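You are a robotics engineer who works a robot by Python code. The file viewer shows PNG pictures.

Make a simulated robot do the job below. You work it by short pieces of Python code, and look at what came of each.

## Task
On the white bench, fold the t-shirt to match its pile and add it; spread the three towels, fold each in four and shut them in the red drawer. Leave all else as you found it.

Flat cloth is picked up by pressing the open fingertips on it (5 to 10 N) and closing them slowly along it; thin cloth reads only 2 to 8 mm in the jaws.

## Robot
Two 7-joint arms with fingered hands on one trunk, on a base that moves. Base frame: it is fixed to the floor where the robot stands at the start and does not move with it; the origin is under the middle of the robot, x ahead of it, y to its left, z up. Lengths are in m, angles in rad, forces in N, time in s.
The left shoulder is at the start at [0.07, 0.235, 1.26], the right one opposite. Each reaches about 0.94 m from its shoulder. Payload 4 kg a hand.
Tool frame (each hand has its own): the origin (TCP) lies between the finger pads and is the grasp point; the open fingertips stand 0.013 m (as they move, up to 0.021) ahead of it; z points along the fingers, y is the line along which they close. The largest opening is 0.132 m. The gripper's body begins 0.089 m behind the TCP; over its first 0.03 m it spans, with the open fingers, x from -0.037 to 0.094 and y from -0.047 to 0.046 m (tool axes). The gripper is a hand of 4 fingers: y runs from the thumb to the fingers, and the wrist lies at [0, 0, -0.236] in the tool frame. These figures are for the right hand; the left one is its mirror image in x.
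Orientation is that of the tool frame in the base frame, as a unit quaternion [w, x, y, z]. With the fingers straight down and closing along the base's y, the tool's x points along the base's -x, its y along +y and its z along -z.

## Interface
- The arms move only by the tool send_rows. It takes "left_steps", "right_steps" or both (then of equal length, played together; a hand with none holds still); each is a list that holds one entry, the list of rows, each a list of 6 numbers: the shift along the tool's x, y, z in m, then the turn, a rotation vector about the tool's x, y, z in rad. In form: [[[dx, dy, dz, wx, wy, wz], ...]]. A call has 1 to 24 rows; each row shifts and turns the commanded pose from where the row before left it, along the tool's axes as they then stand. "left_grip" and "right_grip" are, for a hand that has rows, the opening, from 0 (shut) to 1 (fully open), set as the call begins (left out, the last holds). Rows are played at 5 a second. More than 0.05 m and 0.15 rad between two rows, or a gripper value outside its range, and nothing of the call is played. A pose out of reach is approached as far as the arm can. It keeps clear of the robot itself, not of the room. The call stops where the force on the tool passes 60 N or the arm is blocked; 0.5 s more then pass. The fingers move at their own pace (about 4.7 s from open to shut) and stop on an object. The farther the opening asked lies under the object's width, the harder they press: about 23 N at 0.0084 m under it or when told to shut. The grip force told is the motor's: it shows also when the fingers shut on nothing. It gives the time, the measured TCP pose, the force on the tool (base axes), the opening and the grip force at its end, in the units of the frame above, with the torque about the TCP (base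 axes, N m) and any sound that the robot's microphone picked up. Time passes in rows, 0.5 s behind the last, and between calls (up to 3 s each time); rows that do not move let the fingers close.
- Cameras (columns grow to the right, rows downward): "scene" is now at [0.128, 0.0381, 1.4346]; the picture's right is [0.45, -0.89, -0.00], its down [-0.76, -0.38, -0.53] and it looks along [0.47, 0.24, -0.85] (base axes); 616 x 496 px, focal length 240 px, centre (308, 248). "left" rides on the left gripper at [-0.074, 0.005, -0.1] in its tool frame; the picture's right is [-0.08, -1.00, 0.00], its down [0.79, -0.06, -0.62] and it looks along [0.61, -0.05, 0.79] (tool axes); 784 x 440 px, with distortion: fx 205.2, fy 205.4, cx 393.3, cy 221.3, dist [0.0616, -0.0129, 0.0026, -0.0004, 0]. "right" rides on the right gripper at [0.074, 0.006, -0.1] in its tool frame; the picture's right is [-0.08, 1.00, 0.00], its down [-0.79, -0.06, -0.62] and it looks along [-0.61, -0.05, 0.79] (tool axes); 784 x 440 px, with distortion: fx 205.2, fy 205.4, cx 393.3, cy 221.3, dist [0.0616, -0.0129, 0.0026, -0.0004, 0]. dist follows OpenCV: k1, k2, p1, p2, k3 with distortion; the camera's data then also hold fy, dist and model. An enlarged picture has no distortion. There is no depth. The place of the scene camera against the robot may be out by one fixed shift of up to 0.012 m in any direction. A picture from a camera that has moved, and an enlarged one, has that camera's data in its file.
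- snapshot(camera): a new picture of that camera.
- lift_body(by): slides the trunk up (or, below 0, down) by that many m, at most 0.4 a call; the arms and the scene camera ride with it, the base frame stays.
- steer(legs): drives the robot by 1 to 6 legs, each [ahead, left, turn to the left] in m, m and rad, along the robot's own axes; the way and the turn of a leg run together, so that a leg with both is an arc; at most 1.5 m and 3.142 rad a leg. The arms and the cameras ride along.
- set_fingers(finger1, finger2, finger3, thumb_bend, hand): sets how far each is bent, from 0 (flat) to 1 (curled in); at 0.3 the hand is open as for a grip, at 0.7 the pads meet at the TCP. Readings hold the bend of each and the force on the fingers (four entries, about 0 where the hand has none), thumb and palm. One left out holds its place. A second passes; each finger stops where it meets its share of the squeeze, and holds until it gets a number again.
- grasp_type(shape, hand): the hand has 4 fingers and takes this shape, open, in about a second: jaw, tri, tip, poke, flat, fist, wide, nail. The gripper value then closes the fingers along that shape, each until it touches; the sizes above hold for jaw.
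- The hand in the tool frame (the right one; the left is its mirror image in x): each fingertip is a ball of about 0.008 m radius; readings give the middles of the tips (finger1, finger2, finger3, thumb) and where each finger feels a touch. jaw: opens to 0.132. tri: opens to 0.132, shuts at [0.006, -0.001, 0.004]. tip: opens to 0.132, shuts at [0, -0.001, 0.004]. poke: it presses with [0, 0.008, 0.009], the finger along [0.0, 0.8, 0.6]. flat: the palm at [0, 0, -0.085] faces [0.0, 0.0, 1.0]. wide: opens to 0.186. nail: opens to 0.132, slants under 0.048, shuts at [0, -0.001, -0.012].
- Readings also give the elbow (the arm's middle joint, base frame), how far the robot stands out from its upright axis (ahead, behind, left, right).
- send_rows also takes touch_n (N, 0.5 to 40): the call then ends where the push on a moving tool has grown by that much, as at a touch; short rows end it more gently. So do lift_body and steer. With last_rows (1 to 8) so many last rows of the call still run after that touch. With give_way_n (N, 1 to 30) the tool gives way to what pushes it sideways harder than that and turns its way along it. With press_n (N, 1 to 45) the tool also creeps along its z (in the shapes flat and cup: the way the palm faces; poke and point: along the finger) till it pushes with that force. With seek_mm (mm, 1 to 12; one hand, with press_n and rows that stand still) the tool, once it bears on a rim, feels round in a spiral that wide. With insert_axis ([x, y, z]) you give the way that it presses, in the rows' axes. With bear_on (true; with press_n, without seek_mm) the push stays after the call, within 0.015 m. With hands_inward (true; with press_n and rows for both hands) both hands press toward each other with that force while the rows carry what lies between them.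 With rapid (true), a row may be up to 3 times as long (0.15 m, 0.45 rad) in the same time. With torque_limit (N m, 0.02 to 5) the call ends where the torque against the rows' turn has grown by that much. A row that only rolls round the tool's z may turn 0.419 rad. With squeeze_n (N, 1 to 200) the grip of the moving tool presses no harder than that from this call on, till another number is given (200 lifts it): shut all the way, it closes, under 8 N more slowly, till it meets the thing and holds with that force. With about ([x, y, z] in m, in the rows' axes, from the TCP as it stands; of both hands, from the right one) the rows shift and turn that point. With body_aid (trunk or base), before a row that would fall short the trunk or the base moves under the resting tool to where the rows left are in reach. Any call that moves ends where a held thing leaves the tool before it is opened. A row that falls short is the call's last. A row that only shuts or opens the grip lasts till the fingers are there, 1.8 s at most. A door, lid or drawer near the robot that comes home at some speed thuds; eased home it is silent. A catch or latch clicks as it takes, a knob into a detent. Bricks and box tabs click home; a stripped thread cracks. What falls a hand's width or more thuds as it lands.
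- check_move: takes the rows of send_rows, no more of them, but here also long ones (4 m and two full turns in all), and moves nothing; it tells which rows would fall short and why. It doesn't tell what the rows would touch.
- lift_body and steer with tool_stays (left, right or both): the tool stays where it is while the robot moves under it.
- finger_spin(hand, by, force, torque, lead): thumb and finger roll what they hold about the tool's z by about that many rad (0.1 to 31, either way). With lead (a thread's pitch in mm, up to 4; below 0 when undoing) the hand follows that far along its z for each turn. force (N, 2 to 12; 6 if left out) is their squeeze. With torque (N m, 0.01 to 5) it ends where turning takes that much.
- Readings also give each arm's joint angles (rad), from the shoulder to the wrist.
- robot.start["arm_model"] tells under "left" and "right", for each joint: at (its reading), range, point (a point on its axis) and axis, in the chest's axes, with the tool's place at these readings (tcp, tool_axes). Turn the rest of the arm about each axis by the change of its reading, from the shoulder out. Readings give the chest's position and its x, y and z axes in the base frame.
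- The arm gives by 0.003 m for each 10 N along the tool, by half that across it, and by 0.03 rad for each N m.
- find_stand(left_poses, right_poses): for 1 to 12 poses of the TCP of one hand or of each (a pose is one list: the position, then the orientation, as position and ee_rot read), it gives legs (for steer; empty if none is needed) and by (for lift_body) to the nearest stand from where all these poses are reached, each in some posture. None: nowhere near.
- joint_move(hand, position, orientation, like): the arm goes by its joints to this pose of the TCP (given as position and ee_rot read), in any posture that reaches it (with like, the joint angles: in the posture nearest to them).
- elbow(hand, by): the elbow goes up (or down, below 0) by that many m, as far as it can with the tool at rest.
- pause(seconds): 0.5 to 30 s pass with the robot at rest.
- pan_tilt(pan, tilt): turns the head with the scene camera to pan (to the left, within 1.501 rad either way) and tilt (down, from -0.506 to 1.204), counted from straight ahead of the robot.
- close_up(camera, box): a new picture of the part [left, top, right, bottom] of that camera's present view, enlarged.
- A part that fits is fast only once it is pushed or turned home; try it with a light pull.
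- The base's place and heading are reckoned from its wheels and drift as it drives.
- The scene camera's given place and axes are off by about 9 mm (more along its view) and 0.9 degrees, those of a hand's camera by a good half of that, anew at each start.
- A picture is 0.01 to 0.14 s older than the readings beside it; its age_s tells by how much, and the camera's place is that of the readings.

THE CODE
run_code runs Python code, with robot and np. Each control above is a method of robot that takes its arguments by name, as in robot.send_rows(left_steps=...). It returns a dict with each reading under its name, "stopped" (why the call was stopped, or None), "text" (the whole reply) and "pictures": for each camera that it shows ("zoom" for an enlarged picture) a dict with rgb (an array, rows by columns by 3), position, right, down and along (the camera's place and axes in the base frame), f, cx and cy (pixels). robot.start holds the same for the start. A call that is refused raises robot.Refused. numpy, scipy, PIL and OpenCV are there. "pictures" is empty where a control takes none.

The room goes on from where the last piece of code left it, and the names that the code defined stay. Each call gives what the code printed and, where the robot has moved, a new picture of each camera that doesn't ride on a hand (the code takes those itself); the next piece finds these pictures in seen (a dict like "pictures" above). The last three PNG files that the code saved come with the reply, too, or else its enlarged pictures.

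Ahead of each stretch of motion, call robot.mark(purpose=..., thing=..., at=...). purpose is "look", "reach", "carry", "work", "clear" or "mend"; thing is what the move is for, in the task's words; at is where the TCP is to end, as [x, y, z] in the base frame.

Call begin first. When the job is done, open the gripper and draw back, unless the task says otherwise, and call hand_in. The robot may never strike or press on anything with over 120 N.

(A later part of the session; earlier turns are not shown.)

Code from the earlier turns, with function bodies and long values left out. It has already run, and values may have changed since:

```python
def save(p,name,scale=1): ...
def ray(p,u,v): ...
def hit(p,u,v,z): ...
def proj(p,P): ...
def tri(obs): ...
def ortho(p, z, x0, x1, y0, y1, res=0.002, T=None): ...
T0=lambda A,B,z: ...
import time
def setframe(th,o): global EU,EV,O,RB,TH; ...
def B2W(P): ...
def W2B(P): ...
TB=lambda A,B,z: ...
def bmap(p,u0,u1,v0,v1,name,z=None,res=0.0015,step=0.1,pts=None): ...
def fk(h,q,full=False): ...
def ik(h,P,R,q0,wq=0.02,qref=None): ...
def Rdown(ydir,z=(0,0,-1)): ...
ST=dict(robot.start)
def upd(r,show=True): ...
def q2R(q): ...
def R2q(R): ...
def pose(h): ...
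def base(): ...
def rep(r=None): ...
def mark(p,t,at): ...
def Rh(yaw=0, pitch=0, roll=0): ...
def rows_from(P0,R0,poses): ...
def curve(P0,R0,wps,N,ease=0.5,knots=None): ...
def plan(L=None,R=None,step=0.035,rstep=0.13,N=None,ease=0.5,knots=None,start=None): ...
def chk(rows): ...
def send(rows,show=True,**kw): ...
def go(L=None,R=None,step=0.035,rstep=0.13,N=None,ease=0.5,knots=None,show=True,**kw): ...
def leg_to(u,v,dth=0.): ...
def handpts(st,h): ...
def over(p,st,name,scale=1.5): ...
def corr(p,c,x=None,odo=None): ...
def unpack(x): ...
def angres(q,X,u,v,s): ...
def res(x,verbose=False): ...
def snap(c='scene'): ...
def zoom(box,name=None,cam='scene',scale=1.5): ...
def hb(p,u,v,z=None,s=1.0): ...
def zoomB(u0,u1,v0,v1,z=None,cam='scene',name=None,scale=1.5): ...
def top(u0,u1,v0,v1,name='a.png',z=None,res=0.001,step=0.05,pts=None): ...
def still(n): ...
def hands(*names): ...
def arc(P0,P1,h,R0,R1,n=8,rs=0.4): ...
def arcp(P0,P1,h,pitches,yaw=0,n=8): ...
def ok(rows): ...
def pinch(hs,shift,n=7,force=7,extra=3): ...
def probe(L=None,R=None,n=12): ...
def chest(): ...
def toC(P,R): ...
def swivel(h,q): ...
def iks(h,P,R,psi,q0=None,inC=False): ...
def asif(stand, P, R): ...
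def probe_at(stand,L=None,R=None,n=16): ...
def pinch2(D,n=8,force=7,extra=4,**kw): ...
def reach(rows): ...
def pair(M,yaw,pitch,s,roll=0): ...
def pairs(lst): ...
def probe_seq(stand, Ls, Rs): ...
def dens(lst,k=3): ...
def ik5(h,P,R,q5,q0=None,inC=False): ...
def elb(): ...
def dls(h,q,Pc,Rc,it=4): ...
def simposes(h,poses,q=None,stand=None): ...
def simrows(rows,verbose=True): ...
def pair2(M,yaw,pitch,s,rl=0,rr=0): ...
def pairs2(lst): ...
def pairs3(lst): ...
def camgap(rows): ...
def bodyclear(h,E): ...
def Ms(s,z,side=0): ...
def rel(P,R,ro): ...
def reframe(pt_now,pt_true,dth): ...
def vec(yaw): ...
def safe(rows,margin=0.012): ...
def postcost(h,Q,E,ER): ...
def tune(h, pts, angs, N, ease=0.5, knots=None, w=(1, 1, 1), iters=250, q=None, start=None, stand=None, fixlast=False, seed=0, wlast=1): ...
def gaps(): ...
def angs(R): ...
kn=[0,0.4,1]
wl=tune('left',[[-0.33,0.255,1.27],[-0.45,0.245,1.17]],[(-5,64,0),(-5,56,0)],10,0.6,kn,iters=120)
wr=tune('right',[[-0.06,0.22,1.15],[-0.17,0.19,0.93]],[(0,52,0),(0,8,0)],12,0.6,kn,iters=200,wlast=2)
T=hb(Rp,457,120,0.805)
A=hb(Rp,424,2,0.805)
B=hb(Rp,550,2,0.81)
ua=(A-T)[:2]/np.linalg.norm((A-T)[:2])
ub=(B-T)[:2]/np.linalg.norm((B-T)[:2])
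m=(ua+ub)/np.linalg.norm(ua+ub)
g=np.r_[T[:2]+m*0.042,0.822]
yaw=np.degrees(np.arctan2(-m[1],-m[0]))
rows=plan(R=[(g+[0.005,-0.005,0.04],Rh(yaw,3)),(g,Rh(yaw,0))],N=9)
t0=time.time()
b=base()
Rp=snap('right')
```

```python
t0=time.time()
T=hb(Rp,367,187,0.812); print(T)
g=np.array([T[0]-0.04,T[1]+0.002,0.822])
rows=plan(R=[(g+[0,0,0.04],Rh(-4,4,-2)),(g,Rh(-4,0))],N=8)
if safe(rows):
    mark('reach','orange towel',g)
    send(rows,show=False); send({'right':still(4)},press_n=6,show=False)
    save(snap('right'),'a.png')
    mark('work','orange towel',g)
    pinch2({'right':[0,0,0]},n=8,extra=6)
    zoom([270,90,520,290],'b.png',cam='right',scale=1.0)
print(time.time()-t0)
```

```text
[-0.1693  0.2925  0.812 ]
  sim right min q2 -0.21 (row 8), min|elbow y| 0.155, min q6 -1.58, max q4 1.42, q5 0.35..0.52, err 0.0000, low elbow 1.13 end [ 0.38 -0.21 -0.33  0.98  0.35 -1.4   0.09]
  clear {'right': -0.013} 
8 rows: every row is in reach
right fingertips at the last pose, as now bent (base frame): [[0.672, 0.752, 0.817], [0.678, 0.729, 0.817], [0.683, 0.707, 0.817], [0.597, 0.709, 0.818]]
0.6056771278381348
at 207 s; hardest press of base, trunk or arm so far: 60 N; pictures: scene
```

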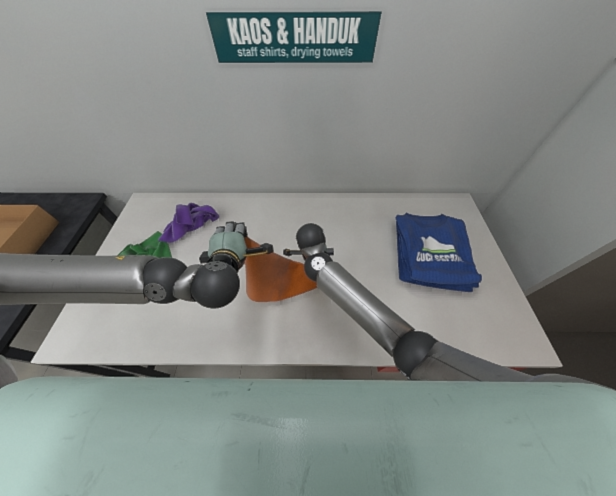

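```python
def manifold(h,P,R,q=None,step=0.25):
    q0=np.array(ST[h+'_joint angles'] if q is None else q,float); out=[]
    for sgn in(-1,1):
        q=q0.copy()
        for i in range(16):
            Pc,Rc=toC(P,R); q,e,el=dls(h,q,Pc,Rc,6)
            if e>0.002: break
            out.append((sgn*i,q.round(2),el.round(2),bodyclear(h,el)))
            p,r,pts,ax=fk(h,q,True); J=np.vstack([np.cross(ax,p-pts).T,ax.T]); n=np.linalg.svd(J)[2][-1]
            if i==0: n=n*np.sign(n[4])*sgn
            elif n@nprev<0: n=-n
            nprev=n; q=q+n*step*1.6
    for o_ in sorted(out,key=lambda x:x[0]): print(*o_)
manifold('right',*pose('right')); print(); manifold('right',g,Rh(-4,0))
```

```text
-15 [ 1.53 -0.04 -2.29  1.37 -0.94 -0.18  3.  ] [ 0.41 -0.2  -0.03] 0.029
-14 [ 1.53 -0.04 -2.29  1.37 -0.94 -0.18  3.  ] [ 0.41 -0.2  -0.03] 0.029
-13 [ 1.53 -0.04 -2.29  1.37 -0.94 -0.18  3.  ] [ 0.41 -0.2  -0.03] 0.029
-12 [ 1.45  0.02 -2.14  1.34 -1.04 -0.28  2.9 ] [ 0.41 -0.22 -0.06] 0.034
-11 [ 1.31  0.1  -1.9   1.31 -1.18 -0.45  2.76] [ 0.4  -0.24 -0.1 ] 0.039
-10 [ 1.16  0.14 -1.64  1.27 -1.3  -0.64  2.62] [ 0.38 -0.25 -0.14] 0.039
-9 [ 1.    0.15 -1.38  1.24 -1.39 -0.84  2.49] [ 0.36 -0.26 -0.18] 0.039
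-8 [ 0.56  0.   -0.62  1.25 -1.37 -1.49  1.9 ] [ 0.27 -0.22 -0.28] 0.031
-7 [ 0.6   0.02 -0.67  1.22 -1.42 -1.43  2.  ] [ 0.28 -0.22 -0.27] 0.034
-6 [ 0.51 -0.01 -0.57  1.29 -1.25 -1.53  1.75] [ 0.26 -0.22 -0.29] 0.03
-5 [ 0.44 -0.   -0.55  1.36 -0.98 -1.57  1.48] [ 0.24 -0.22 -0.3 ] 0.029
-4 [ 0.4   0.01 -0.58  1.42 -0.69 -1.59  1.21] [ 0.23 -0.22 -0.31] 0.031
-3 [ 0.37  0.02 -0.62  1.45 -0.39 -1.59  0.96] [ 0.22 -0.23 -0.31] 0.033
-2 [ 0.36  0.03 -0.68  1.47 -0.09 -1.6   0.71] [ 0.21 -0.23 -0.32] 0.034
-1 [ 0.36  0.03 -0.75  1.47  0.22 -1.6   0.47] [ 0.21 -0.22 -0.32] 0.033
0 [ 0.37  0.01 -0.8   1.44  0.53 -1.59  0.22] [ 0.21 -0.22 -0.31] 0.028
0 [ 0.37  0.01 -0.8   1.44  0.53 -1.59  0.22] [ 0.21 -0.22 -0.31] 0.028
1 [ 0.39 -0.02 -0.84  1.39  0.82 -1.58 -0.04] [ 0.22 -0.21 -0.31] 0.021
2 [ 0.41 -0.08 -0.85  1.33  1.1  -1.56 -0.3 ] [ 0.22 -0.19 -0.31] 0.009
3 [ 0.42 -0.16 -0.8   1.25  1.34 -1.5  -0.58] [ 0.23 -0.16 -0.3 ] -0.007
4 [ 0.4  -0.26 -0.66  1.21  1.46 -1.37 -0.81] [ 0.22 -0.13 -0.29] -0.031
5 [ 0.4  -0.25 -0.68  1.21  1.45 -1.39 -0.78] [ 0.22 -0.13 -0.3 ] -0.028
6 [ 0.41 -0.21 -0.73  1.22  1.42 -1.44 -0.71] [ 0.22 -0.14 -0.3 ] -0.021
7 [ 0.42 -0.17 -0.79  1.25  1.37 -1.49 -0.61] [ 0.22 -0.16 -0.3 ] -0.013
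8 [ 0.35 -0.4  -0.44  1.21  1.47 -1.15 -0.99] [ 0.2  -0.09 -0.28] -0.062
9 [ 0.35 -0.4  -0.44  1.21  1.47 -1.15 -0.99] [ 0.2  -0.09 -0.28] -0.062
10 [ 0.35 -0.4  -0.44  1.21  1.47 -1.15 -0.99] [ 0.2  -0.09 -0.28] -0.062
11 [ 0.35 -0.4  -0.44  1.21  1.47 -1.15 -0.99] [ 0.2  -0.09 -0.28] -0.062
12 [ 0.35 -0.4  -0.44  1.21  1.47 -1.15 -0.99] [ 0.2  -0.09 -0.28] -0.062
13 [ 0.35 -0.4  -0.44  1.21  1.47 -1.15 -0.99] [ 0.2  -0.09 -0.28] -0.062
14 [ 0.35 -0.4  -0.44  1.21  1.47 -1.15 -0.99] [ 0.2  -0.09 -0.28] -0.062
15 [ 0.35 -0.4  -0.44  1.21  1.47 -1.15 -0.99] [ 0.2  -0.09 -0.28] -0.062

-15 [ 1.33 -0.12 -2.57  0.93 -0.62  0.3   2.96] [ 0.39 -0.18 -0.11] 0.021
-14 [ 1.33 -0.12 -2.57  0.93 -0.62  0.3   2.96] [ 0.39 -0.18 -0.11] 0.021
-13 [ 1.32 -0.11 -2.51  0.91 -0.66  0.27  2.91] [ 0.39 -0.18 -0.11] 0.022
-12 [ 1.24 -0.05 -2.28  0.85 -0.83  0.15  2.71] [ 0.39 -0.2  -0.13] 0.027
-11 [ 1.15 -0.01 -2.02  0.78 -0.97 -0.    2.51] [ 0.38 -0.21 -0.15] 0.03
-10 [ 1.06  0.02 -1.76  0.73 -1.06 -0.19  2.33] [ 0.37 -0.21 -0.17] 0.032
-9 [ 0.98  0.04 -1.49  0.69 -1.12 -0.4   2.16] [ 0.36 -0.22 -0.19] 0.033
-8 [ 0.88  0.04 -1.22  0.67 -1.13 -0.62  1.99] [ 0.34 -0.22 -0.21] 0.034
-7 [ 0.79  0.04 -0.96  0.69 -1.11 -0.84  1.82] [ 0.33 -0.22 -0.23] 0.034
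-6 [ 0.69  0.02 -0.73  0.74 -1.04 -1.05  1.62] [ 0.31 -0.22 -0.25] 0.033
-5 [ 0.59 -0.01 -0.54  0.82 -0.9  -1.21  1.4 ] [ 0.28 -0.22 -0.27] 0.03
-4 [ 0.5  -0.05 -0.42  0.9  -0.7  -1.33  1.14] [ 0.26 -0.21 -0.29] 0.024
-3 [ 0.44 -0.09 -0.37  0.97 -0.45 -1.39  0.87] [ 0.24 -0.19 -0.3 ] 0.016
-2 [ 0.4  -0.12 -0.35  1.   -0.17 -1.42  0.59] [ 0.23 -0.18 -0.3 ] 0.007
-1 [ 0.38 -0.16 -0.34  1.01  0.12 -1.42  0.32] [ 0.22 -0.17 -0.3 ] -0.004
0 [ 0.38 -0.22 -0.33  0.98  0.4  -1.4   0.05] [ 0.22 -0.15 -0.3 ] -0.015
0 [ 0.38 -0.22 -0.33  0.98  0.4  -1.4   0.05] [ 0.22 -0.15 -0.3 ] -0.015
1 [ 0.41 -0.28 -0.27  0.91  0.66 -1.34 -0.22] [ 0.23 -0.13 -0.29] -0.025
2 [ 0.45 -0.36 -0.15  0.83  0.87 -1.24 -0.48] [ 0.24 -0.11 -0.28] -0.035
3 [ 0.48 -0.4  -0.07  0.79  0.95 -1.17 -0.6 ] [ 0.24 -0.1  -0.27] -0.041
4 [ 0.48 -0.4  -0.08  0.8   0.94 -1.18 -0.58] [ 0.24 -0.1  -0.27] -0.04
5 [ 0.48 -0.4  -0.08  0.8   0.94 -1.18 -0.59] [ 0.24 -0.1  -0.27] -0.04
6 [ 0.48 -0.4  -0.08  0.8   0.94 -1.18 -0.58] [ 0.24 -0.1  -0.27] -0.04
7 [ 0.48 -0.4  -0.08  0.8   0.94 -1.18 -0.58] [ 0.24 -0.1  -0.27] -0.04
8 [ 0.48 -0.4  -0.08  0.8   0.94 -1.18 -0.58] [ 0.24 -0.1  -0.27] -0.04
9 [ 0.48 -0.4  -0.08  0.8   0.94 -1.18 -0.58] [ 0.24 -0.1  -0.27] -0.04
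10 [ 0.48 -0.4  -0.08  0.8   0.94 -1.18 -0.58] [ 0.24 -0.1  -0.27] -0.04
11 [ 0.48 -0.4  -0.08  0.8   0.94 -1.18 -0.58] [ 0.24 -0.1  -0.27] -0.04
12 [ 0.48 -0.4  -0.08  0.8   0.94 -1.18 -0.58] [ 0.24 -0.1  -0.27] -0.04
13 [ 0.48 -0.4  -0.08  0.8   0.94 -1.18 -0.58] [ 0.24 -0.1  -0.27] -0.04
14 [ 0.48 -0.4  -0.08  0.8   0.94 -1.18 -0.58] [ 0.24 -0.1  -0.27] -0.04
15 [ 0.48 -0.4  -0.08  0.8   0.94 -1.18 -0.58] [ 0.24 -0.1  -0.27] -0.04
at 207 s; hardest press of base, trunk or arm so far: 60 N; pictures: none, as the robot has not moved
```

```python
t0=time.time()
def jpath(h,q1,n=9):
    q0=np.array(ST[h+'_joint angles']); c,A=chest(); A=A.T if A[1,0]*np.sin(ST['robot x, y, heading'][2])<0 else A
    o=[fk(h,q0+(q1-q0)*t,True) for t in np.linspace(0,1,n)]
    P=np.array([W2B(c+A@x[0]) for x in o]); print(P.round(3).tolist(),'clear',bodyclear(h,np.array([x[2][3] for x in o]))); return P
def jmove(h,P,R,q):
    return upd(robot.joint_move(hand=h,position=[float(x) for x in B2W(P)],orientation=R2q(RB@R),like=[float(x) for x in q]))
hv=g+[0,0,0.055]; Rv=Rh(-4,2)
q,e,el=ik5('right',hv,Rv,-1.0,[0.59,0,-0.54,0.9,-0.9,-1.25,1.4]); print(q,e)
PP=jpath('right',q)
if PP[:,2].min()>0.86:
    mark('reach','orange towel',g)
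    jmove('right',hv,Rv,q)
    rows=plan(R=[(g,Rh(-4,0))],N=5)
    if safe(rows):
        send(rows,show=False); send({'right':still(4)},press_n=6,show=False)
        save(snap('right'),'a.png')
        mark('work','orange towel',g)
        pinch2({'right':[0,0,0]},n=8,extra=6)
        zoom([270,90,520,290],'b.png',cam='right',scale=1.0)
print(time.time()-t0)
```

```text
[ 0.4769 -0.064  -0.3171  1.0805 -1.     -1.4794  1.3684] 1.0790836750312266e-14
[[-0.23, 0.294, 0.932], [-0.224, 0.308, 0.927], [-0.219, 0.317, 0.92], [-0.215, 0.323, 0.913], [-0.212, 0.325, 0.905], [-0.21, 0.323, 0.897], [-0.209, 0.317, 0.889], [-0.209, 0.307, 0.882], [-0.209, 0.295, 0.877]] clear 0.022
t=209.4 stopped=None base=[-0.262 -0.258 -0.012] chestz=1.449
  l P=[-0.45    0.2477  1.1701] y=[-0.03  0.51  0.86] z=[-0.14  0.85 -0.51] F=[ 0.1 -0.1  0.9] op=0.0000 gf=23.6 ff=[0.0, 0.0, 0.0, 0.0, 0.0, 0.0] q=[ 1.18  0.99 -1.77  2.48 -0.04 -1.64  1.75]
  r P=[-0.2094  0.2945  0.877 ] y=[0.07 1.   0.04] z=[-0.    0.04 -1.  ] F=[0.  0.  0.1] op=0.0658 gf=0.0 ff=[0.0, 0.1, 0.0, 0.1, 0.0, 0.0] q=[ 0.45 -0.07 -0.3   1.12 -0.98 -1.5   1.33]
   hardest press of base, trunk or arm so far 60 N
   stops so far 1
  sim right min q2 -0.06 (row 1), min|elbow y| 0.206, min q6 -1.46, max q4 1.07, q5 -0.94..-0.80, err 0.0000, low elbow 1.15 end [ 0.54 -0.03 -0.46  0.87 -0.8  -1.29  1.26]
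  clear {'right': 0.023} 
5 rows: every row is in reach
right fingertips at the last pose, as now bent (base frame): [[0.673, 0.751, 0.817], [0.678, 0.728, 0.817], [0.683, 0.706, 0.817], [0.597, 0.708, 0.818]]
t=220.1 stopped=None base=[-0.262 -0.258 -0.012] chestz=1.449
  l P=[-0.4499  0.2472  1.1703] y=[-0.03  0.51  0.86] z=[-0.14  0.85 -0.51] F=[ 0.  -0.3  1.2] op=0.0000 gf=22.6 ff=[0.1, 0.0, 0.1, 0.0, 0.0, 0.0] q=[ 1.18  0.99 -1.77  2.48 -0.03 -1.64  1.75]
  r P=[-0.2098  0.2952  0.8135] y=[0.07 1.   0.  ] z=[ 0.  0. -1.] F=[ 0.4 -1.6  6.8] op=0.0000 gf=23.4 ff=[0.1, 4.6, 0.0, 0.1, 0.0, 0.0] q=[ 0.53 -0.03 -0.48  0.86 -0.76 -1.27  1.23]
   left_mean force [-0.29, -0.09, 1.13]
   right_mean force [-1.23, -0.6, 6.7]
   right_touch [None, [-0.0004, 0.012, 0.0138], None, None]
   right joints allow a turn about the tool's z of [1.745, -5.934]
   hardest press of base, trunk or arm so far 60 N
   stops so far 1
right gap f2-thumb 0.0174 [-0.0012  0.0125 -0.0122 -0.0044]
76.0022144317627
at 220 s; hardest press of base, trunk or arm so far: 60 N; pictures: scene, a.png, b.png
```

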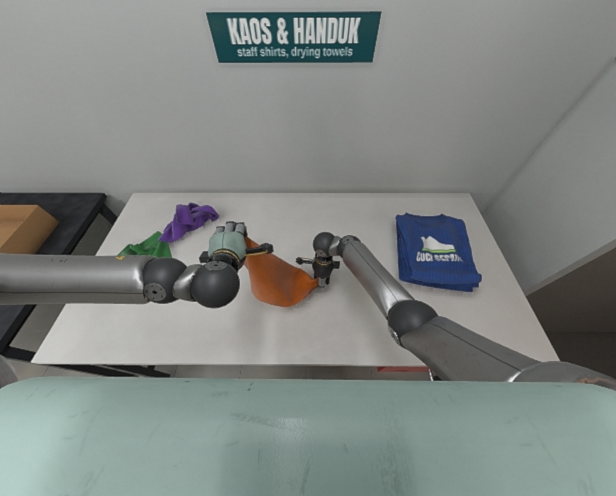

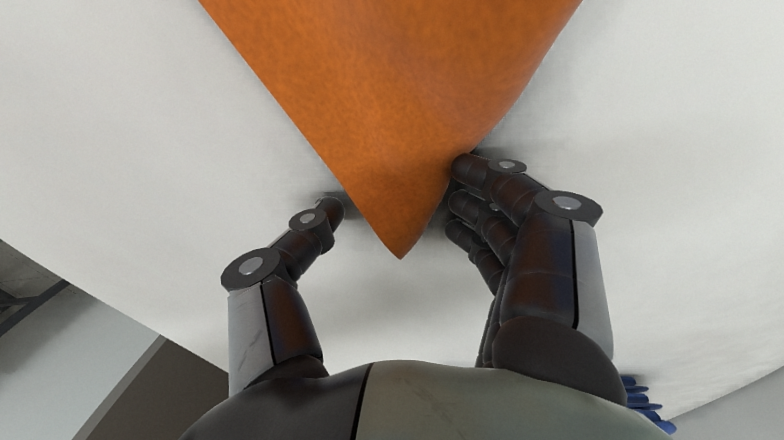

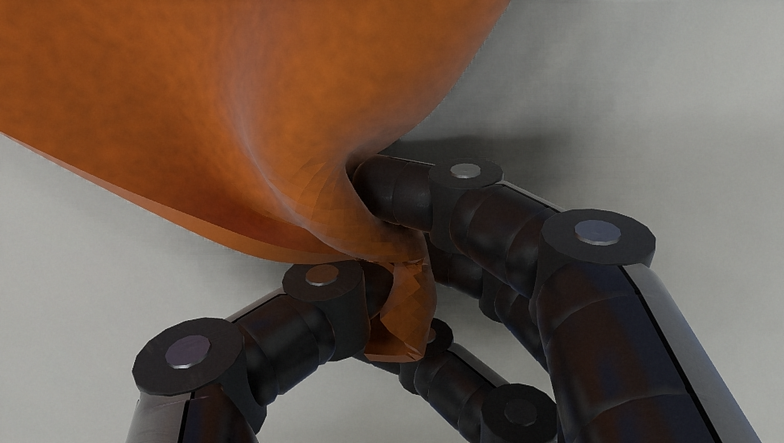

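```python
t0=time.time()
P,R=pose('right')
mark('work','orange towel',[-0.04,0.2,1.09])
rows=plan(R=[(P+[0.01,-0.005,0.07],Rh(-4,8))],N=4)
if safe(rows): send(rows)
gaps(); zoom([270,60,520,290],'b.png',cam='right',scale=1.0)
print(time.time()-t0)
```

```text
sim right min q2 -0.02 (row 1), min|elbow y| 0.215, min q6 -1.46, max q4 1.27, q5 -0.92..-0.79, err 0.0000, low elbow 1.14 end [ 0.39  0.   -0.39  1.27 -0.92 -1.46  1.35]
  clear {'right': 0.029} 
4 rows: every row is in reach
right fingertips at the last pose, as now bent (base frame): [[0.631, 0.73, 0.878], [0.65, 0.711, 0.877], [0.631, 0.682, 0.879], [0.632, 0.706, 0.878]]
t=221.3 stopped=None base=[-0.262 -0.258 -0.012] chestz=1.449
  l P=[-0.4499  0.2476  1.1703] y=[-0.03  0.51  0.86] z=[-0.14  0.85 -0.51] F=[-0.1 -0.2  0.9] op=0.0000 gf=22.5 ff=[0.0, 0.0, 0.1, 0.0, 0.0, 0.0] q=[ 1.18  0.99 -1.77  2.48 -0.03 -1.64  1.75]
  r P=[-0.1988  0.2887  0.8802] y=[0.07 0.99 0.14] z=[ 0.01  0.14 -0.99] F=[ 0.1 -0.  -0.1] op=0.0000 gf=22.9 ff=[0.0, 0.1, 0.0, 0.1, 0.0, 0.1] q=[ 0.37  0.01 -0.38  1.29 -0.91 -1.46  1.33]
   right joints allow a turn about the tool's z of [3.142, -6.109]
   hardest press of base, trunk or arm so far 60 N
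   stops so far 1
left gap 0.0190 [-0.0007  0.0151 -0.0081 -0.0033]
right gap 0.0188 [-0.0016  0.0141 -0.0122 -0.0041]
10.723878622055054
at 221 s; hardest press of base, trunk or arm so far: 60 N; pictures: scene, b.png
```

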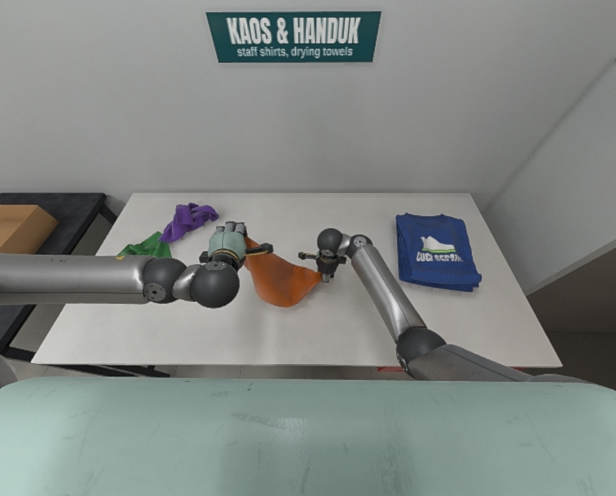

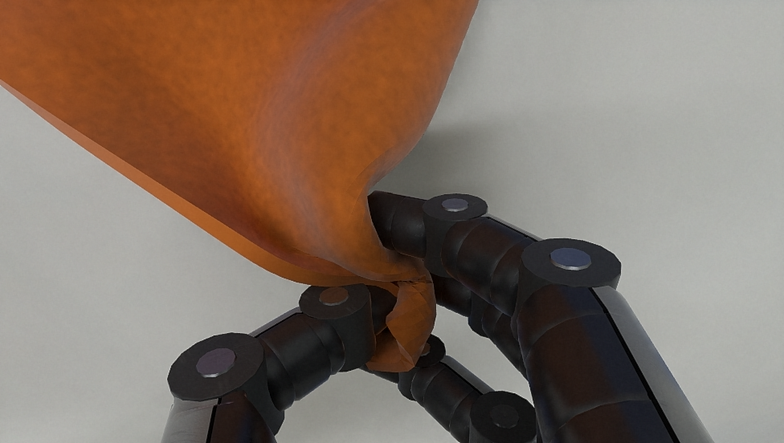

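```python
t0=time.time()
kn=[0,0.5,1]
wl=tune('left',[[-0.475,0.235,1.14],[-0.505,0.22,1.11]],[(0,50,0),(0,40,0)],10,0.6,kn,iters=120)
wr=tune('right',[[-0.13,0.26,1.0],[-0.04,0.22,1.11]],[(0,24,0),(0,40,0)],10,0.6,kn,iters=120)
rows=plan(L=wl,R=wr,N=12,ease=0.6,knots=kn)
if safe(rows):
    send(rows); gaps(); zq=zoom([170,190,450,380],'a.png')
print(time.time()-t0)
```

```text
left cost 0.33 [[12.0, 53.0, 10.0], [14.0, 47.0, 8.0]] end q [ 0.88  1.02 -1.62  2.41  0.4  -1.72  1.37]
right cost 0.12 [[0.0, 26.0, -1.0], [-3.0, 42.0, -4.0]] end q [-0.1   0.03  0.09  2.41 -1.15 -1.59  1.14]
  sim left min q2 0.91 (row 6), min|elbow y| 0.489, min q6 -1.85, max q4 2.47, q5 0.01..0.40, err 0.0000, low elbow 1.32 end [ 0.88  1.02 -1.62  2.41  0.4  -1.72  1.37]
  sim right min q2 0.02 (row 1), min|elbow y| 0.231, min q6 -1.62, max q4 2.41, q5 -1.16..-0.92, err 0.0000, low elbow 1.10 end [-0.1   0.03  0.09  2.41 -1.15 -1.59  1.14]
  clear {'left': 0.039, 'right': 0.036} camgap 0.186
12 rows: every row is in reach
left fingertips at the last pose, as now bent (base frame): [[0.489, 0.959, 1.106], [0.488, 0.986, 1.116], [0.456, 0.992, 1.106], [0.474, 0.977, 1.106]]
right fingertips at the last pose, as now bent (base frame): [[0.616, 0.558, 1.105], [0.634, 0.539, 1.115], [0.616, 0.511, 1.104], [0.618, 0.535, 1.107]]
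t=226.7 stopped=None base=[-0.261 -0.258 -0.012] chestz=1.449
  l P=[-0.5056  0.2192  1.1096] y=[-0.16  0.66  0.74] z=[-0.31  0.68 -0.67] F=[0.6 0.  1. ] op=0.0000 gf=22.6 ff=[0.1, 0.0, 0.1, 0.0, 0.0, 0.0] q=[ 0.89  1.03 -1.62  2.42  0.36 -1.73  1.4 ]
  r P=[-0.0409  0.2201  1.11  ] y=[0.04 0.75 0.66] z=[ 0.11  0.66 -0.74] F=[-0.1 -0.9  0.4] op=0.0000 gf=22.7 ff=[0.1, 0.1, 0.1, 0.0, 0.0, 0.0] q=[-0.11  0.02  0.09  2.42 -1.14 -1.6   1.13]
   left joints allow a turn about the tool's z of [4.363, -1.571]
   right joints allow a turn about the tool's z of [1.92, -4.189]
   hardest press of base, trunk or arm so far 60 N
   stops so far 1
left gap 0.0190 [-0.0007  0.0151 -0.0081 -0.0033]
right gap 0.0171 [-0.0016  0.0141 -0.0122 -0.0021]
28.757357835769653
at 227 s; hardest press of base, trunk or arm so far: 60 N; pictures: scene, a.png
```

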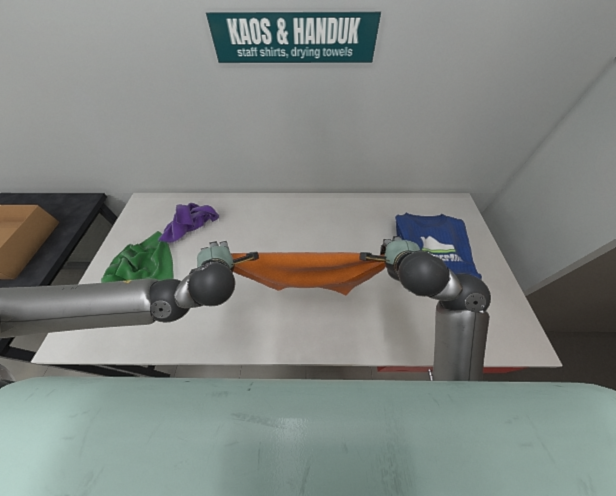

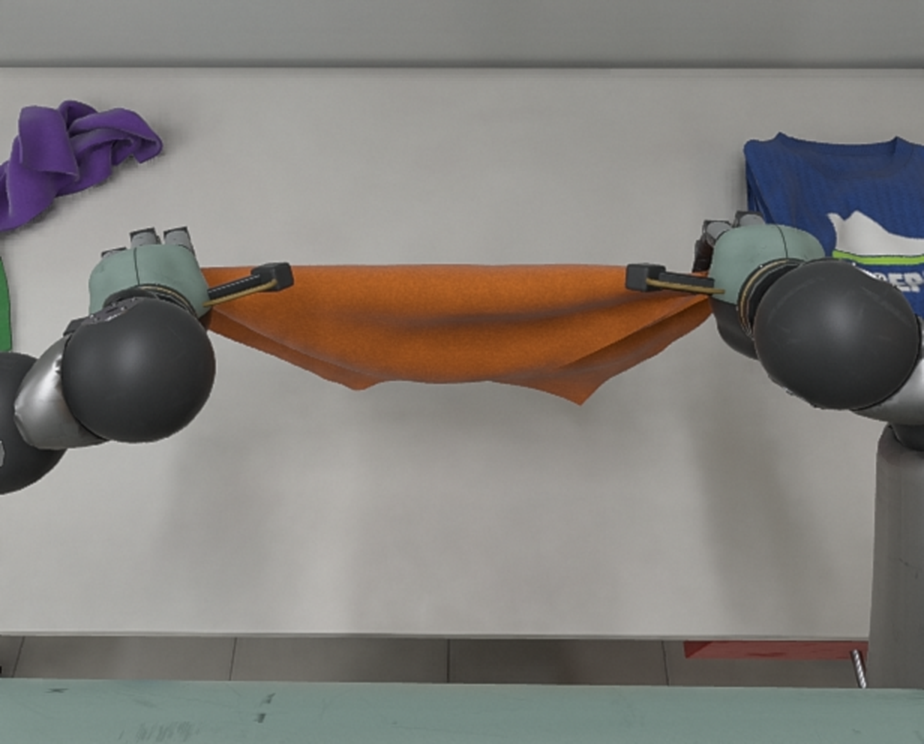

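```python
t0=time.time()
def hitv(p,u,v,vv,s=1):
    o,d=ray(p,u/s,v/s); ob=W2B(o); db=d@RB; return ob+db*(vv-ob[1])/db[1]
print(hitv(zq,360,388,0.22,1.5),hitv(zq,580,403,0.22,1.5))
mark('work','orange towel',[-0.045,0.49,0.84])
r=upd(robot.lift_body(by=-0.085),False)
kn=[0,0.35,0.7,1]
wl=tune('left',[[-0.505,0.32,0.975],[-0.503,0.42,0.90],[-0.50,0.50,0.845]],[(5,42,0),(0,36,0),(0,30,0)],10,0.4,kn,iters=120)
wr=tune('right',[[-0.045,0.32,0.975],[-0.047,0.42,0.90],[-0.05,0.50,0.84]],[(0,38,0),(0,34,0),(0,28,0)],10,0.4,kn,iters=120)
rows=plan(L=wl,R=wr,N=14,ease=0.4,knots=kn)
if safe(rows):
    send(rows); gaps(); zq=top(-0.65,0.15,0.1,0.7,name='a.png',res=0.0008)
print(time.time()-t0)
```

```text
[-0.3668  0.22    0.885 ] [-0.1299  0.22    0.8432]
left cost 0.48 [[5.0, 54.0, 7.0], [4.0, 54.0, 2.0], [-1.0, 41.0, 2.0]] end q [ 0.79  0.53 -1.09  1.11 -0.37 -0.66  1.36]
right cost 0.26 [[0.0, 39.0, 3.0], [0.0, 31.0, 2.0], [-0.0, 30.0, 2.0]] end q [ 0.68  0.22 -0.44  0.9  -0.48 -0.89  0.8 ]
  sim left min q2 0.54 (row 14), min|elbow y| 0.388, min q6 -1.66, max q4 2.37, q5 -0.37..0.41, err 0.0000, low elbow 1.16 end [ 0.81  0.54 -1.13  1.11 -0.37 -0.65  1.4 ]
  sim right min q2 0.02 (row 1), min|elbow y| 0.247, min q6 -1.57, max q4 2.36, q5 -1.13..-0.47, err 0.0000, low elbow 1.02 end [ 0.68  0.21 -0.44  0.9  -0.47 -0.89  0.79]
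  clear {'left': 0.039, 'right': 0.039} camgap 0.269
14 rows: every row is in reach
left fingertips at the last pose, as now bent (base frame): [[0.751, 1.037, 0.843], [0.759, 1.064, 0.849], [0.73, 1.079, 0.841], [0.742, 1.058, 0.841]]
right fingertips at the last pose, as now bent (base frame): [[0.877, 0.653, 0.839], [0.899, 0.636, 0.843], [0.882, 0.606, 0.835], [0.882, 0.631, 0.839]]
t=234.0 stopped=None base=[-0.261 -0.258 -0.012] chestz=1.364
  l P=[-0.4992  0.5016  0.8451] y=[0.01 0.75 0.66] z=[-0.03  0.66 -0.75] F=[ 0.2 -0.6  1.3] op=0.0000 gf=23.3 ff=[0.0, 0.0, 0.1, 0.1, 0.0, 0.1] q=[ 0.84  0.56 -1.2   1.14 -0.38 -0.65  1.47]
  r P=[-0.0492  0.5019  0.8401] y=[0.01 0.87 0.5 ] z=[-0.03  0.5  -0.87] F=[ 0.9 -0.5  0.7] op=0.0000 gf=22.9 ff=[0.0, 0.0, 0.1, 0.1, 0.0, 0.0] q=[ 0.66  0.22 -0.42  0.94 -0.47 -0.9   0.78]
   left joints allow a turn about the tool's z of [5.585, -3.491]
   right joints allow a turn about the tool's z of [2.618, -5.585]
   hardest press of base, trunk or arm so far 60 N
   stops so far 1
left gap 0.0189 [-0.0007  0.0151 -0.0081 -0.003 ]
right gap 0.0171 [-0.0035  0.0141 -0.0122 -0.0021]
46.5386016368866
at 234 s; hardest press of base, trunk or arm so far: 60 N; pictures: scene, a.png
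```

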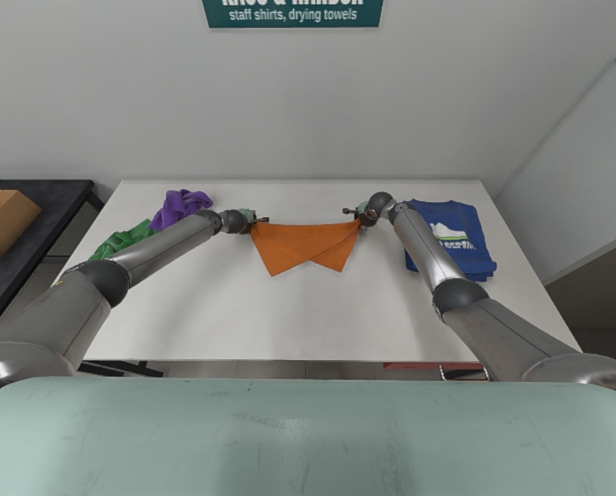

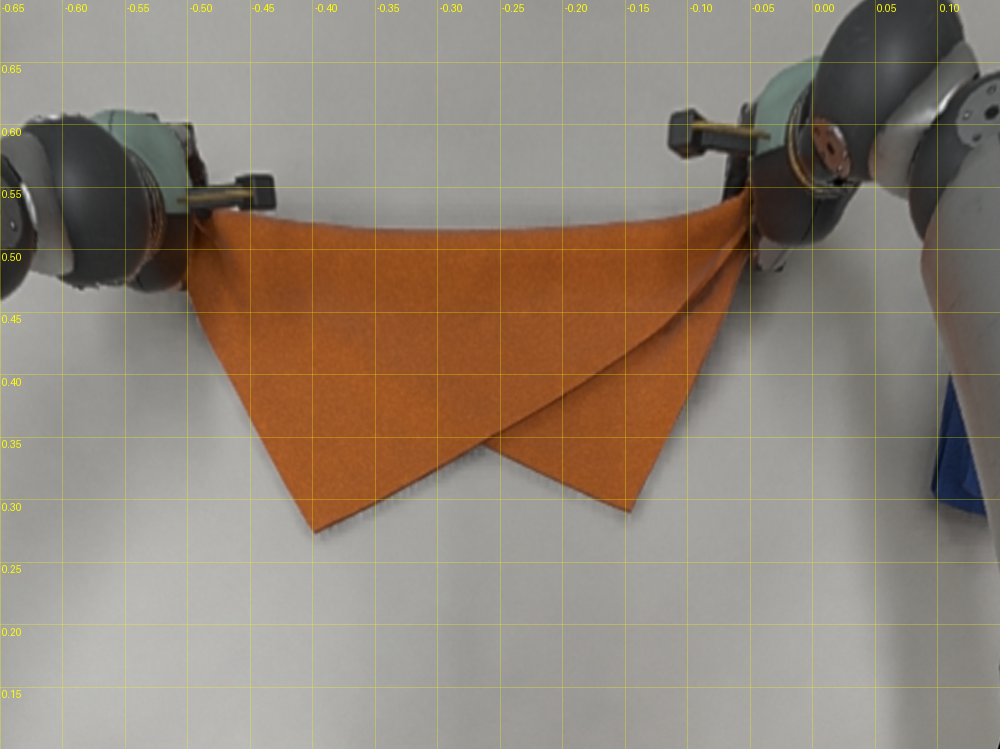

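```python
t0=time.time()
P,R=pose('right')
O4=np.array([-0.146,0.29,0]); g=O4+0.022*np.array([-0.905,0.425,0])+0.026*vec(-25)+[0,0,0.8225]
mark('reach','orange towel',g)
rows=plan(R=[(P+[0.002,0.002,0.002],R),(P+[0.012,0.008,0.018],Rh(0,24)),(P+[0.0,-0.03,0.06],Rh(-5,18)),(g+[0,0,0.045],Rh(-25,6))],N=18,knots=[0,0.25,0.42,0.58,1],ease=0.1)
if safe(rows):
    send(rows,right_grip=0.38); Rp=snap('right'); save(Rp,'b.png'); zq=top(-0.65,0.15,0.1,0.7,name='a.png',res=0.0008)
    print(proj(Rp,B2W(O4+[0,0,0.803])))
print(time.time()-t0)
```

```text
sim right min q2 -0.11 (row 18), min|elbow y| 0.193, min q6 -1.74, max q4 1.38, q5 -0.78..-0.46, err 0.0000, low elbow 1.06 end [ 0.39 -0.11 -0.13  1.38 -0.71 -1.74  1.28]
  clear {'right': 0.013} 
18 rows: every row is in reach
right fingertips at the last pose, as now bent (base frame): [[0.682, 0.699, 0.866], [0.696, 0.674, 0.864], [0.667, 0.655, 0.868], [0.679, 0.677, 0.868]]
t=239.2 stopped=None base=[-0.261 -0.258 -0.012] chestz=1.364
  l P=[-0.4995  0.5021  0.8443] y=[0.01 0.75 0.66] z=[-0.03  0.66 -0.75] F=[ 0.3 -0.5  1.2] op=0.0000 gf=23.4 ff=[0.0, 0.0, 0.0, 0.1, 0.0, 0.0] q=[ 0.84  0.56 -1.2   1.13 -0.38 -0.65  1.47]
  r P=[-0.156   0.3235  0.8676] y=[0.42 0.9  0.1 ] z=[ 0.04  0.09 -0.99] F=[-0.1 -0.2 -0.1] op=0.0501 gf=0.2 ff=[0.0, 0.0, 0.0, 0.1, 0.0, 0.1] q=[ 0.38 -0.11 -0.14  1.41 -0.65 -1.74  1.23]
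   right joints allow a turn about the tool's z of [3.316, -4.887]
   hardest press of base, trunk or arm so far 60 N
   stops so far 1
[361.8773 195.1679]
27.221508979797363
at 239 s; hardest press of base, trunk or arm so far: 60 N; pictures: scene, b.png, a.png
```

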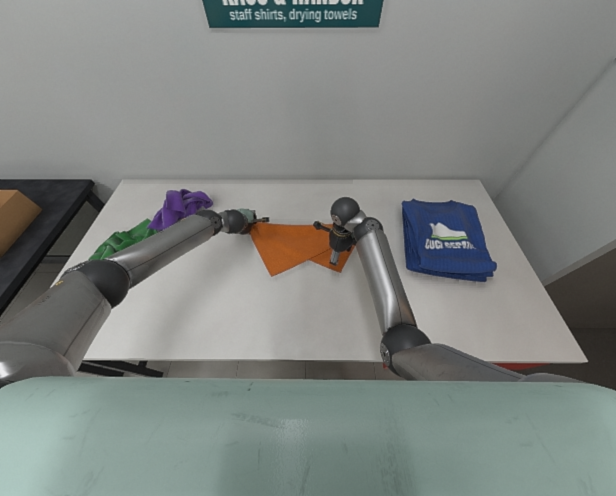

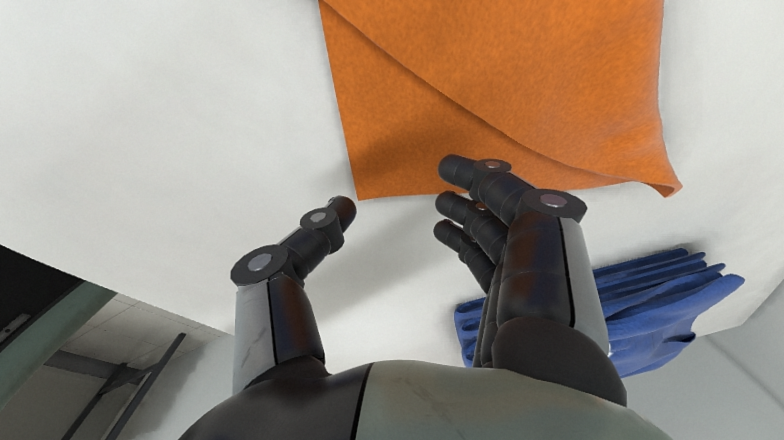

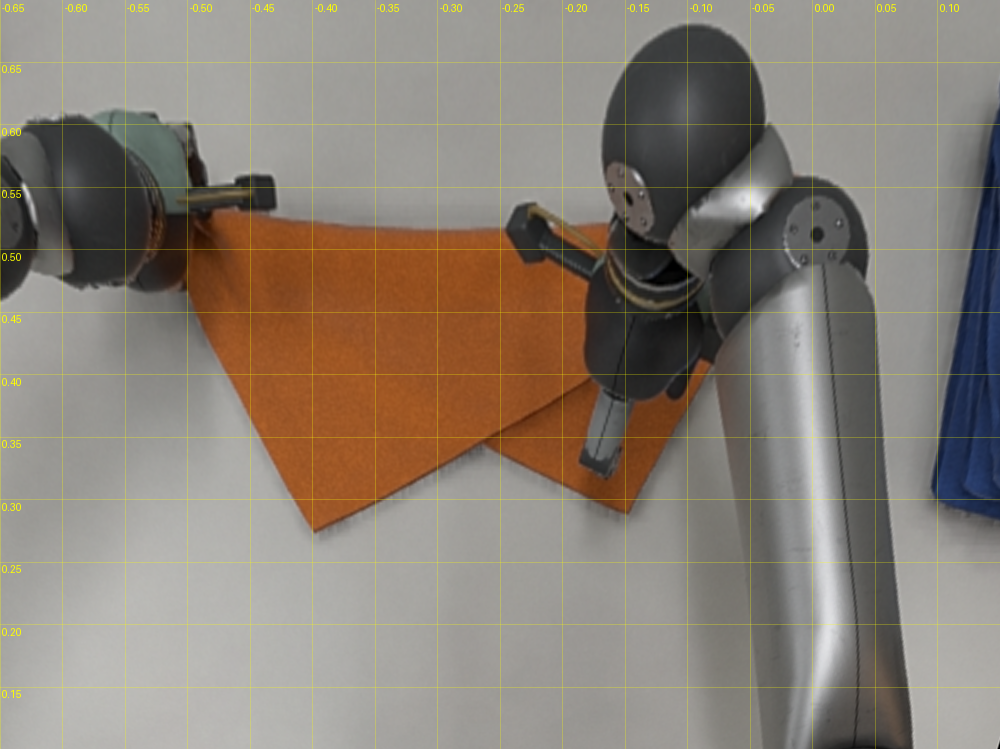

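```python
t0=time.time()
O4=hb(Rp,357,200,0.803); A=hb(Rp,322,15,0.803); el=(A-O4)/np.linalg.norm(A-O4); print(O4,el)
yaw=np.degrees(np.arctan2(-el[1],-el[0])); g=O4+0.023*el+0.029*vec(yaw); g[2]=0.822; print(yaw,g)
rows=plan(R=[(g,Rh(yaw,3,-2))],N=5)
if safe(rows):
    send(rows,show=False); send({'right':still(4)},press_n=6)
    save(snap('right'),'a.png')
    mark('work','orange towel',g+0.02*vec(yaw))
    pinch2({'right':0.021*vec(yaw)+[0,0,-0.001]},n=7,extra=6)
    zoom([290,110,500,290],'b.png',cam='right',scale=1.0)
print(time.time()-t0)
```

```text
[-0.1441  0.2832  0.803 ] [-0.894  0.448  0.   ]
-26.61695264184406 [-0.1517  0.3194  0.822 ]
  sim right min q2 -0.10 (row 1), min|elbow y| 0.197, min q6 -1.73, max q4 1.37, q5 -0.64..-0.61, err 0.0000, low elbow 1.06 end [ 0.42 -0.07 -0.19  1.23 -0.61 -1.65  1.26]
  clear {'right': 0.015} 
5 rows: every row is in reach
right fingertips at the last pose, as now bent (base frame): [[0.716, 0.688, 0.819], [0.712, 0.666, 0.82], [0.709, 0.643, 0.82], [0.645, 0.676, 0.817]]
t=242.2 stopped=None base=[-0.261 -0.258 -0.012] chestz=1.364
  l P=[-0.4999  0.5013  0.845 ] y=[0.01 0.75 0.66] z=[-0.03  0.66 -0.75] F=[ 0.4 -0.3  1.5] op=0.0000 gf=22.9 ff=[0.1, 0.0, 0.0, 0.0, 0.0, 0.0] q=[ 0.84  0.56 -1.2   1.13 -0.38 -0.65  1.47]
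  r P=[-0.1502  0.3192  0.8158] y=[0.45 0.89 0.05] z=[ 0.05  0.03 -1.  ] F=[ 0.5 -0.7  4.9] op=0.0501 gf=0.0 ff=[0.0, 0.0, 0.0, 0.0, 1.8, 0.0] q=[ 0.41 -0.06 -0.2   1.24 -0.59 -1.64  1.25]
   left_mean force [-0.19, -0.51, 1.39]
   right_mean force [-0.32, -0.17, 1.1]
   right_touch [None, None, None, [0.0056, -0.0389, 0.0136]]
   right joints allow a turn about the tool's z of [3.316, -6.283]
   hardest press of base, trunk or arm so far 60 N
   stops so far 1
t=245.3 stopped=None base=[-0.261 -0.258 -0.012] chestz=1.364
  l P=[-0.4998  0.5016  0.8447] y=[0.01 0.75 0.66] z=[-0.03  0.66 -0.75] F=[ 0.6 -0.5  1.4] op=0.0000 gf=22.9 ff=[0.0, 0.1, 0.0, 0.0, 0.1, 0.0] q=[ 0.84  0.56 -1.2   1.13 -0.38 -0.65  1.47]
  r P=[-0.141   0.3391  0.816 ] y=[0.45 0.89 0.05] z=[ 0.05  0.03 -1.  ] F=[-0.2  0.4  5.7] op=0.0000 gf=22.5 ff=[0.1, 0.1, 0.0, 0.1, 0.0, 0.1] q=[ 0.46 -0.05 -0.2   1.16 -0.58 -1.6   1.23]
   left_mean force [-0.19, -0.56, 1.39]
   right_mean force [1.03, -0.28, 7.16]
   right joints allow a turn about the tool's z of [3.316, -6.283]
   hardest press of base, trunk or arm so far 60 N
   stops so far 1
right gap f2-thumb 0.0214 [ 0.002   0.0103 -0.0025 -0.0111]
43.07990026473999
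at 245 s; hardest press of base, trunk or arm so far: 60 N; pictures: scene, a.png, b.png
```

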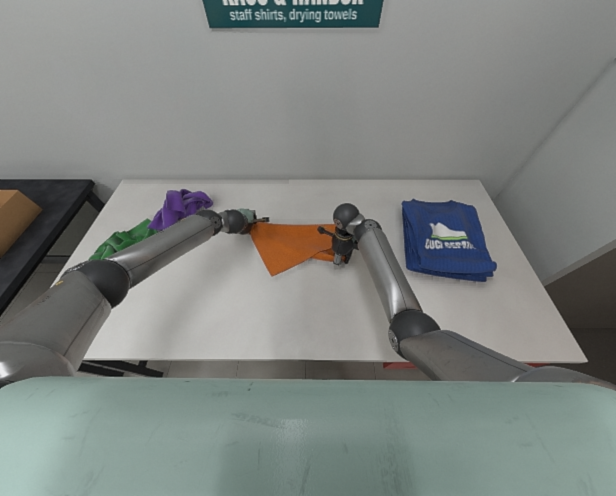

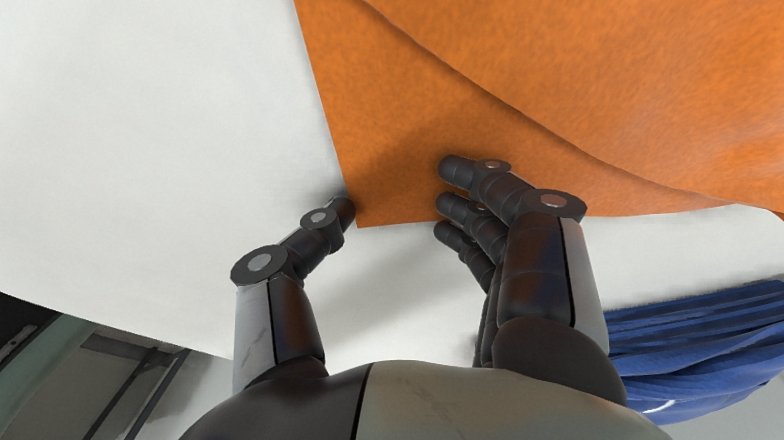

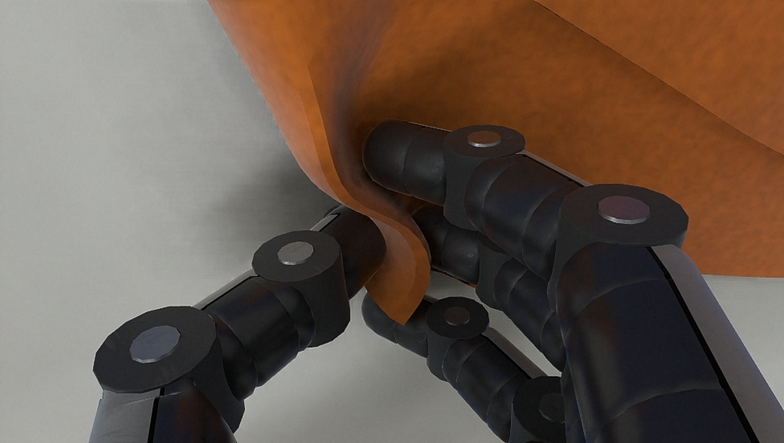

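```python
import inspect
rep()
```

```text
t=245.3 stopped=None base=[-0.261 -0.258 -0.012] chestz=1.364
  l P=[-0.4998  0.5016  0.8447] y=[0.01 0.75 0.66] z=[-0.03  0.66 -0.75] F=[ 0.6 -0.5  1.4] op=0.0000 gf=22.9 ff=[0.0, 0.1, 0.0, 0.0, 0.1, 0.0] q=[ 0.84  0.56 -1.2   1.13 -0.38 -0.65  1.47]
  r P=[-0.141   0.3391  0.816 ] y=[0.45 0.89 0.05] z=[ 0.05  0.03 -1.  ] F=[-0.2  0.4  5.7] op=0.0000 gf=22.5 ff=[0.1, 0.1, 0.0, 0.1, 0.0, 0.1] q=[ 0.46 -0.05 -0.2   1.16 -0.58 -1.6   1.23]
at 245 s; hardest press of base, trunk or arm so far: 60 N; pictures: none, as the robot has not moved
```

```python
p=snap(); save(p,'s.png',1.8)
bmap(p,-1.25,0.55,-0.1,0.85,'a.png',res=0.0015)
top(-0.75,0.1,0.15,0.8,'b.png',res=0.0008)
hands('h.png')
```

```text
at 246 s; hardest press of base, trunk or arm so far: 60 N; pictures: a.png, b.png, h.png
```

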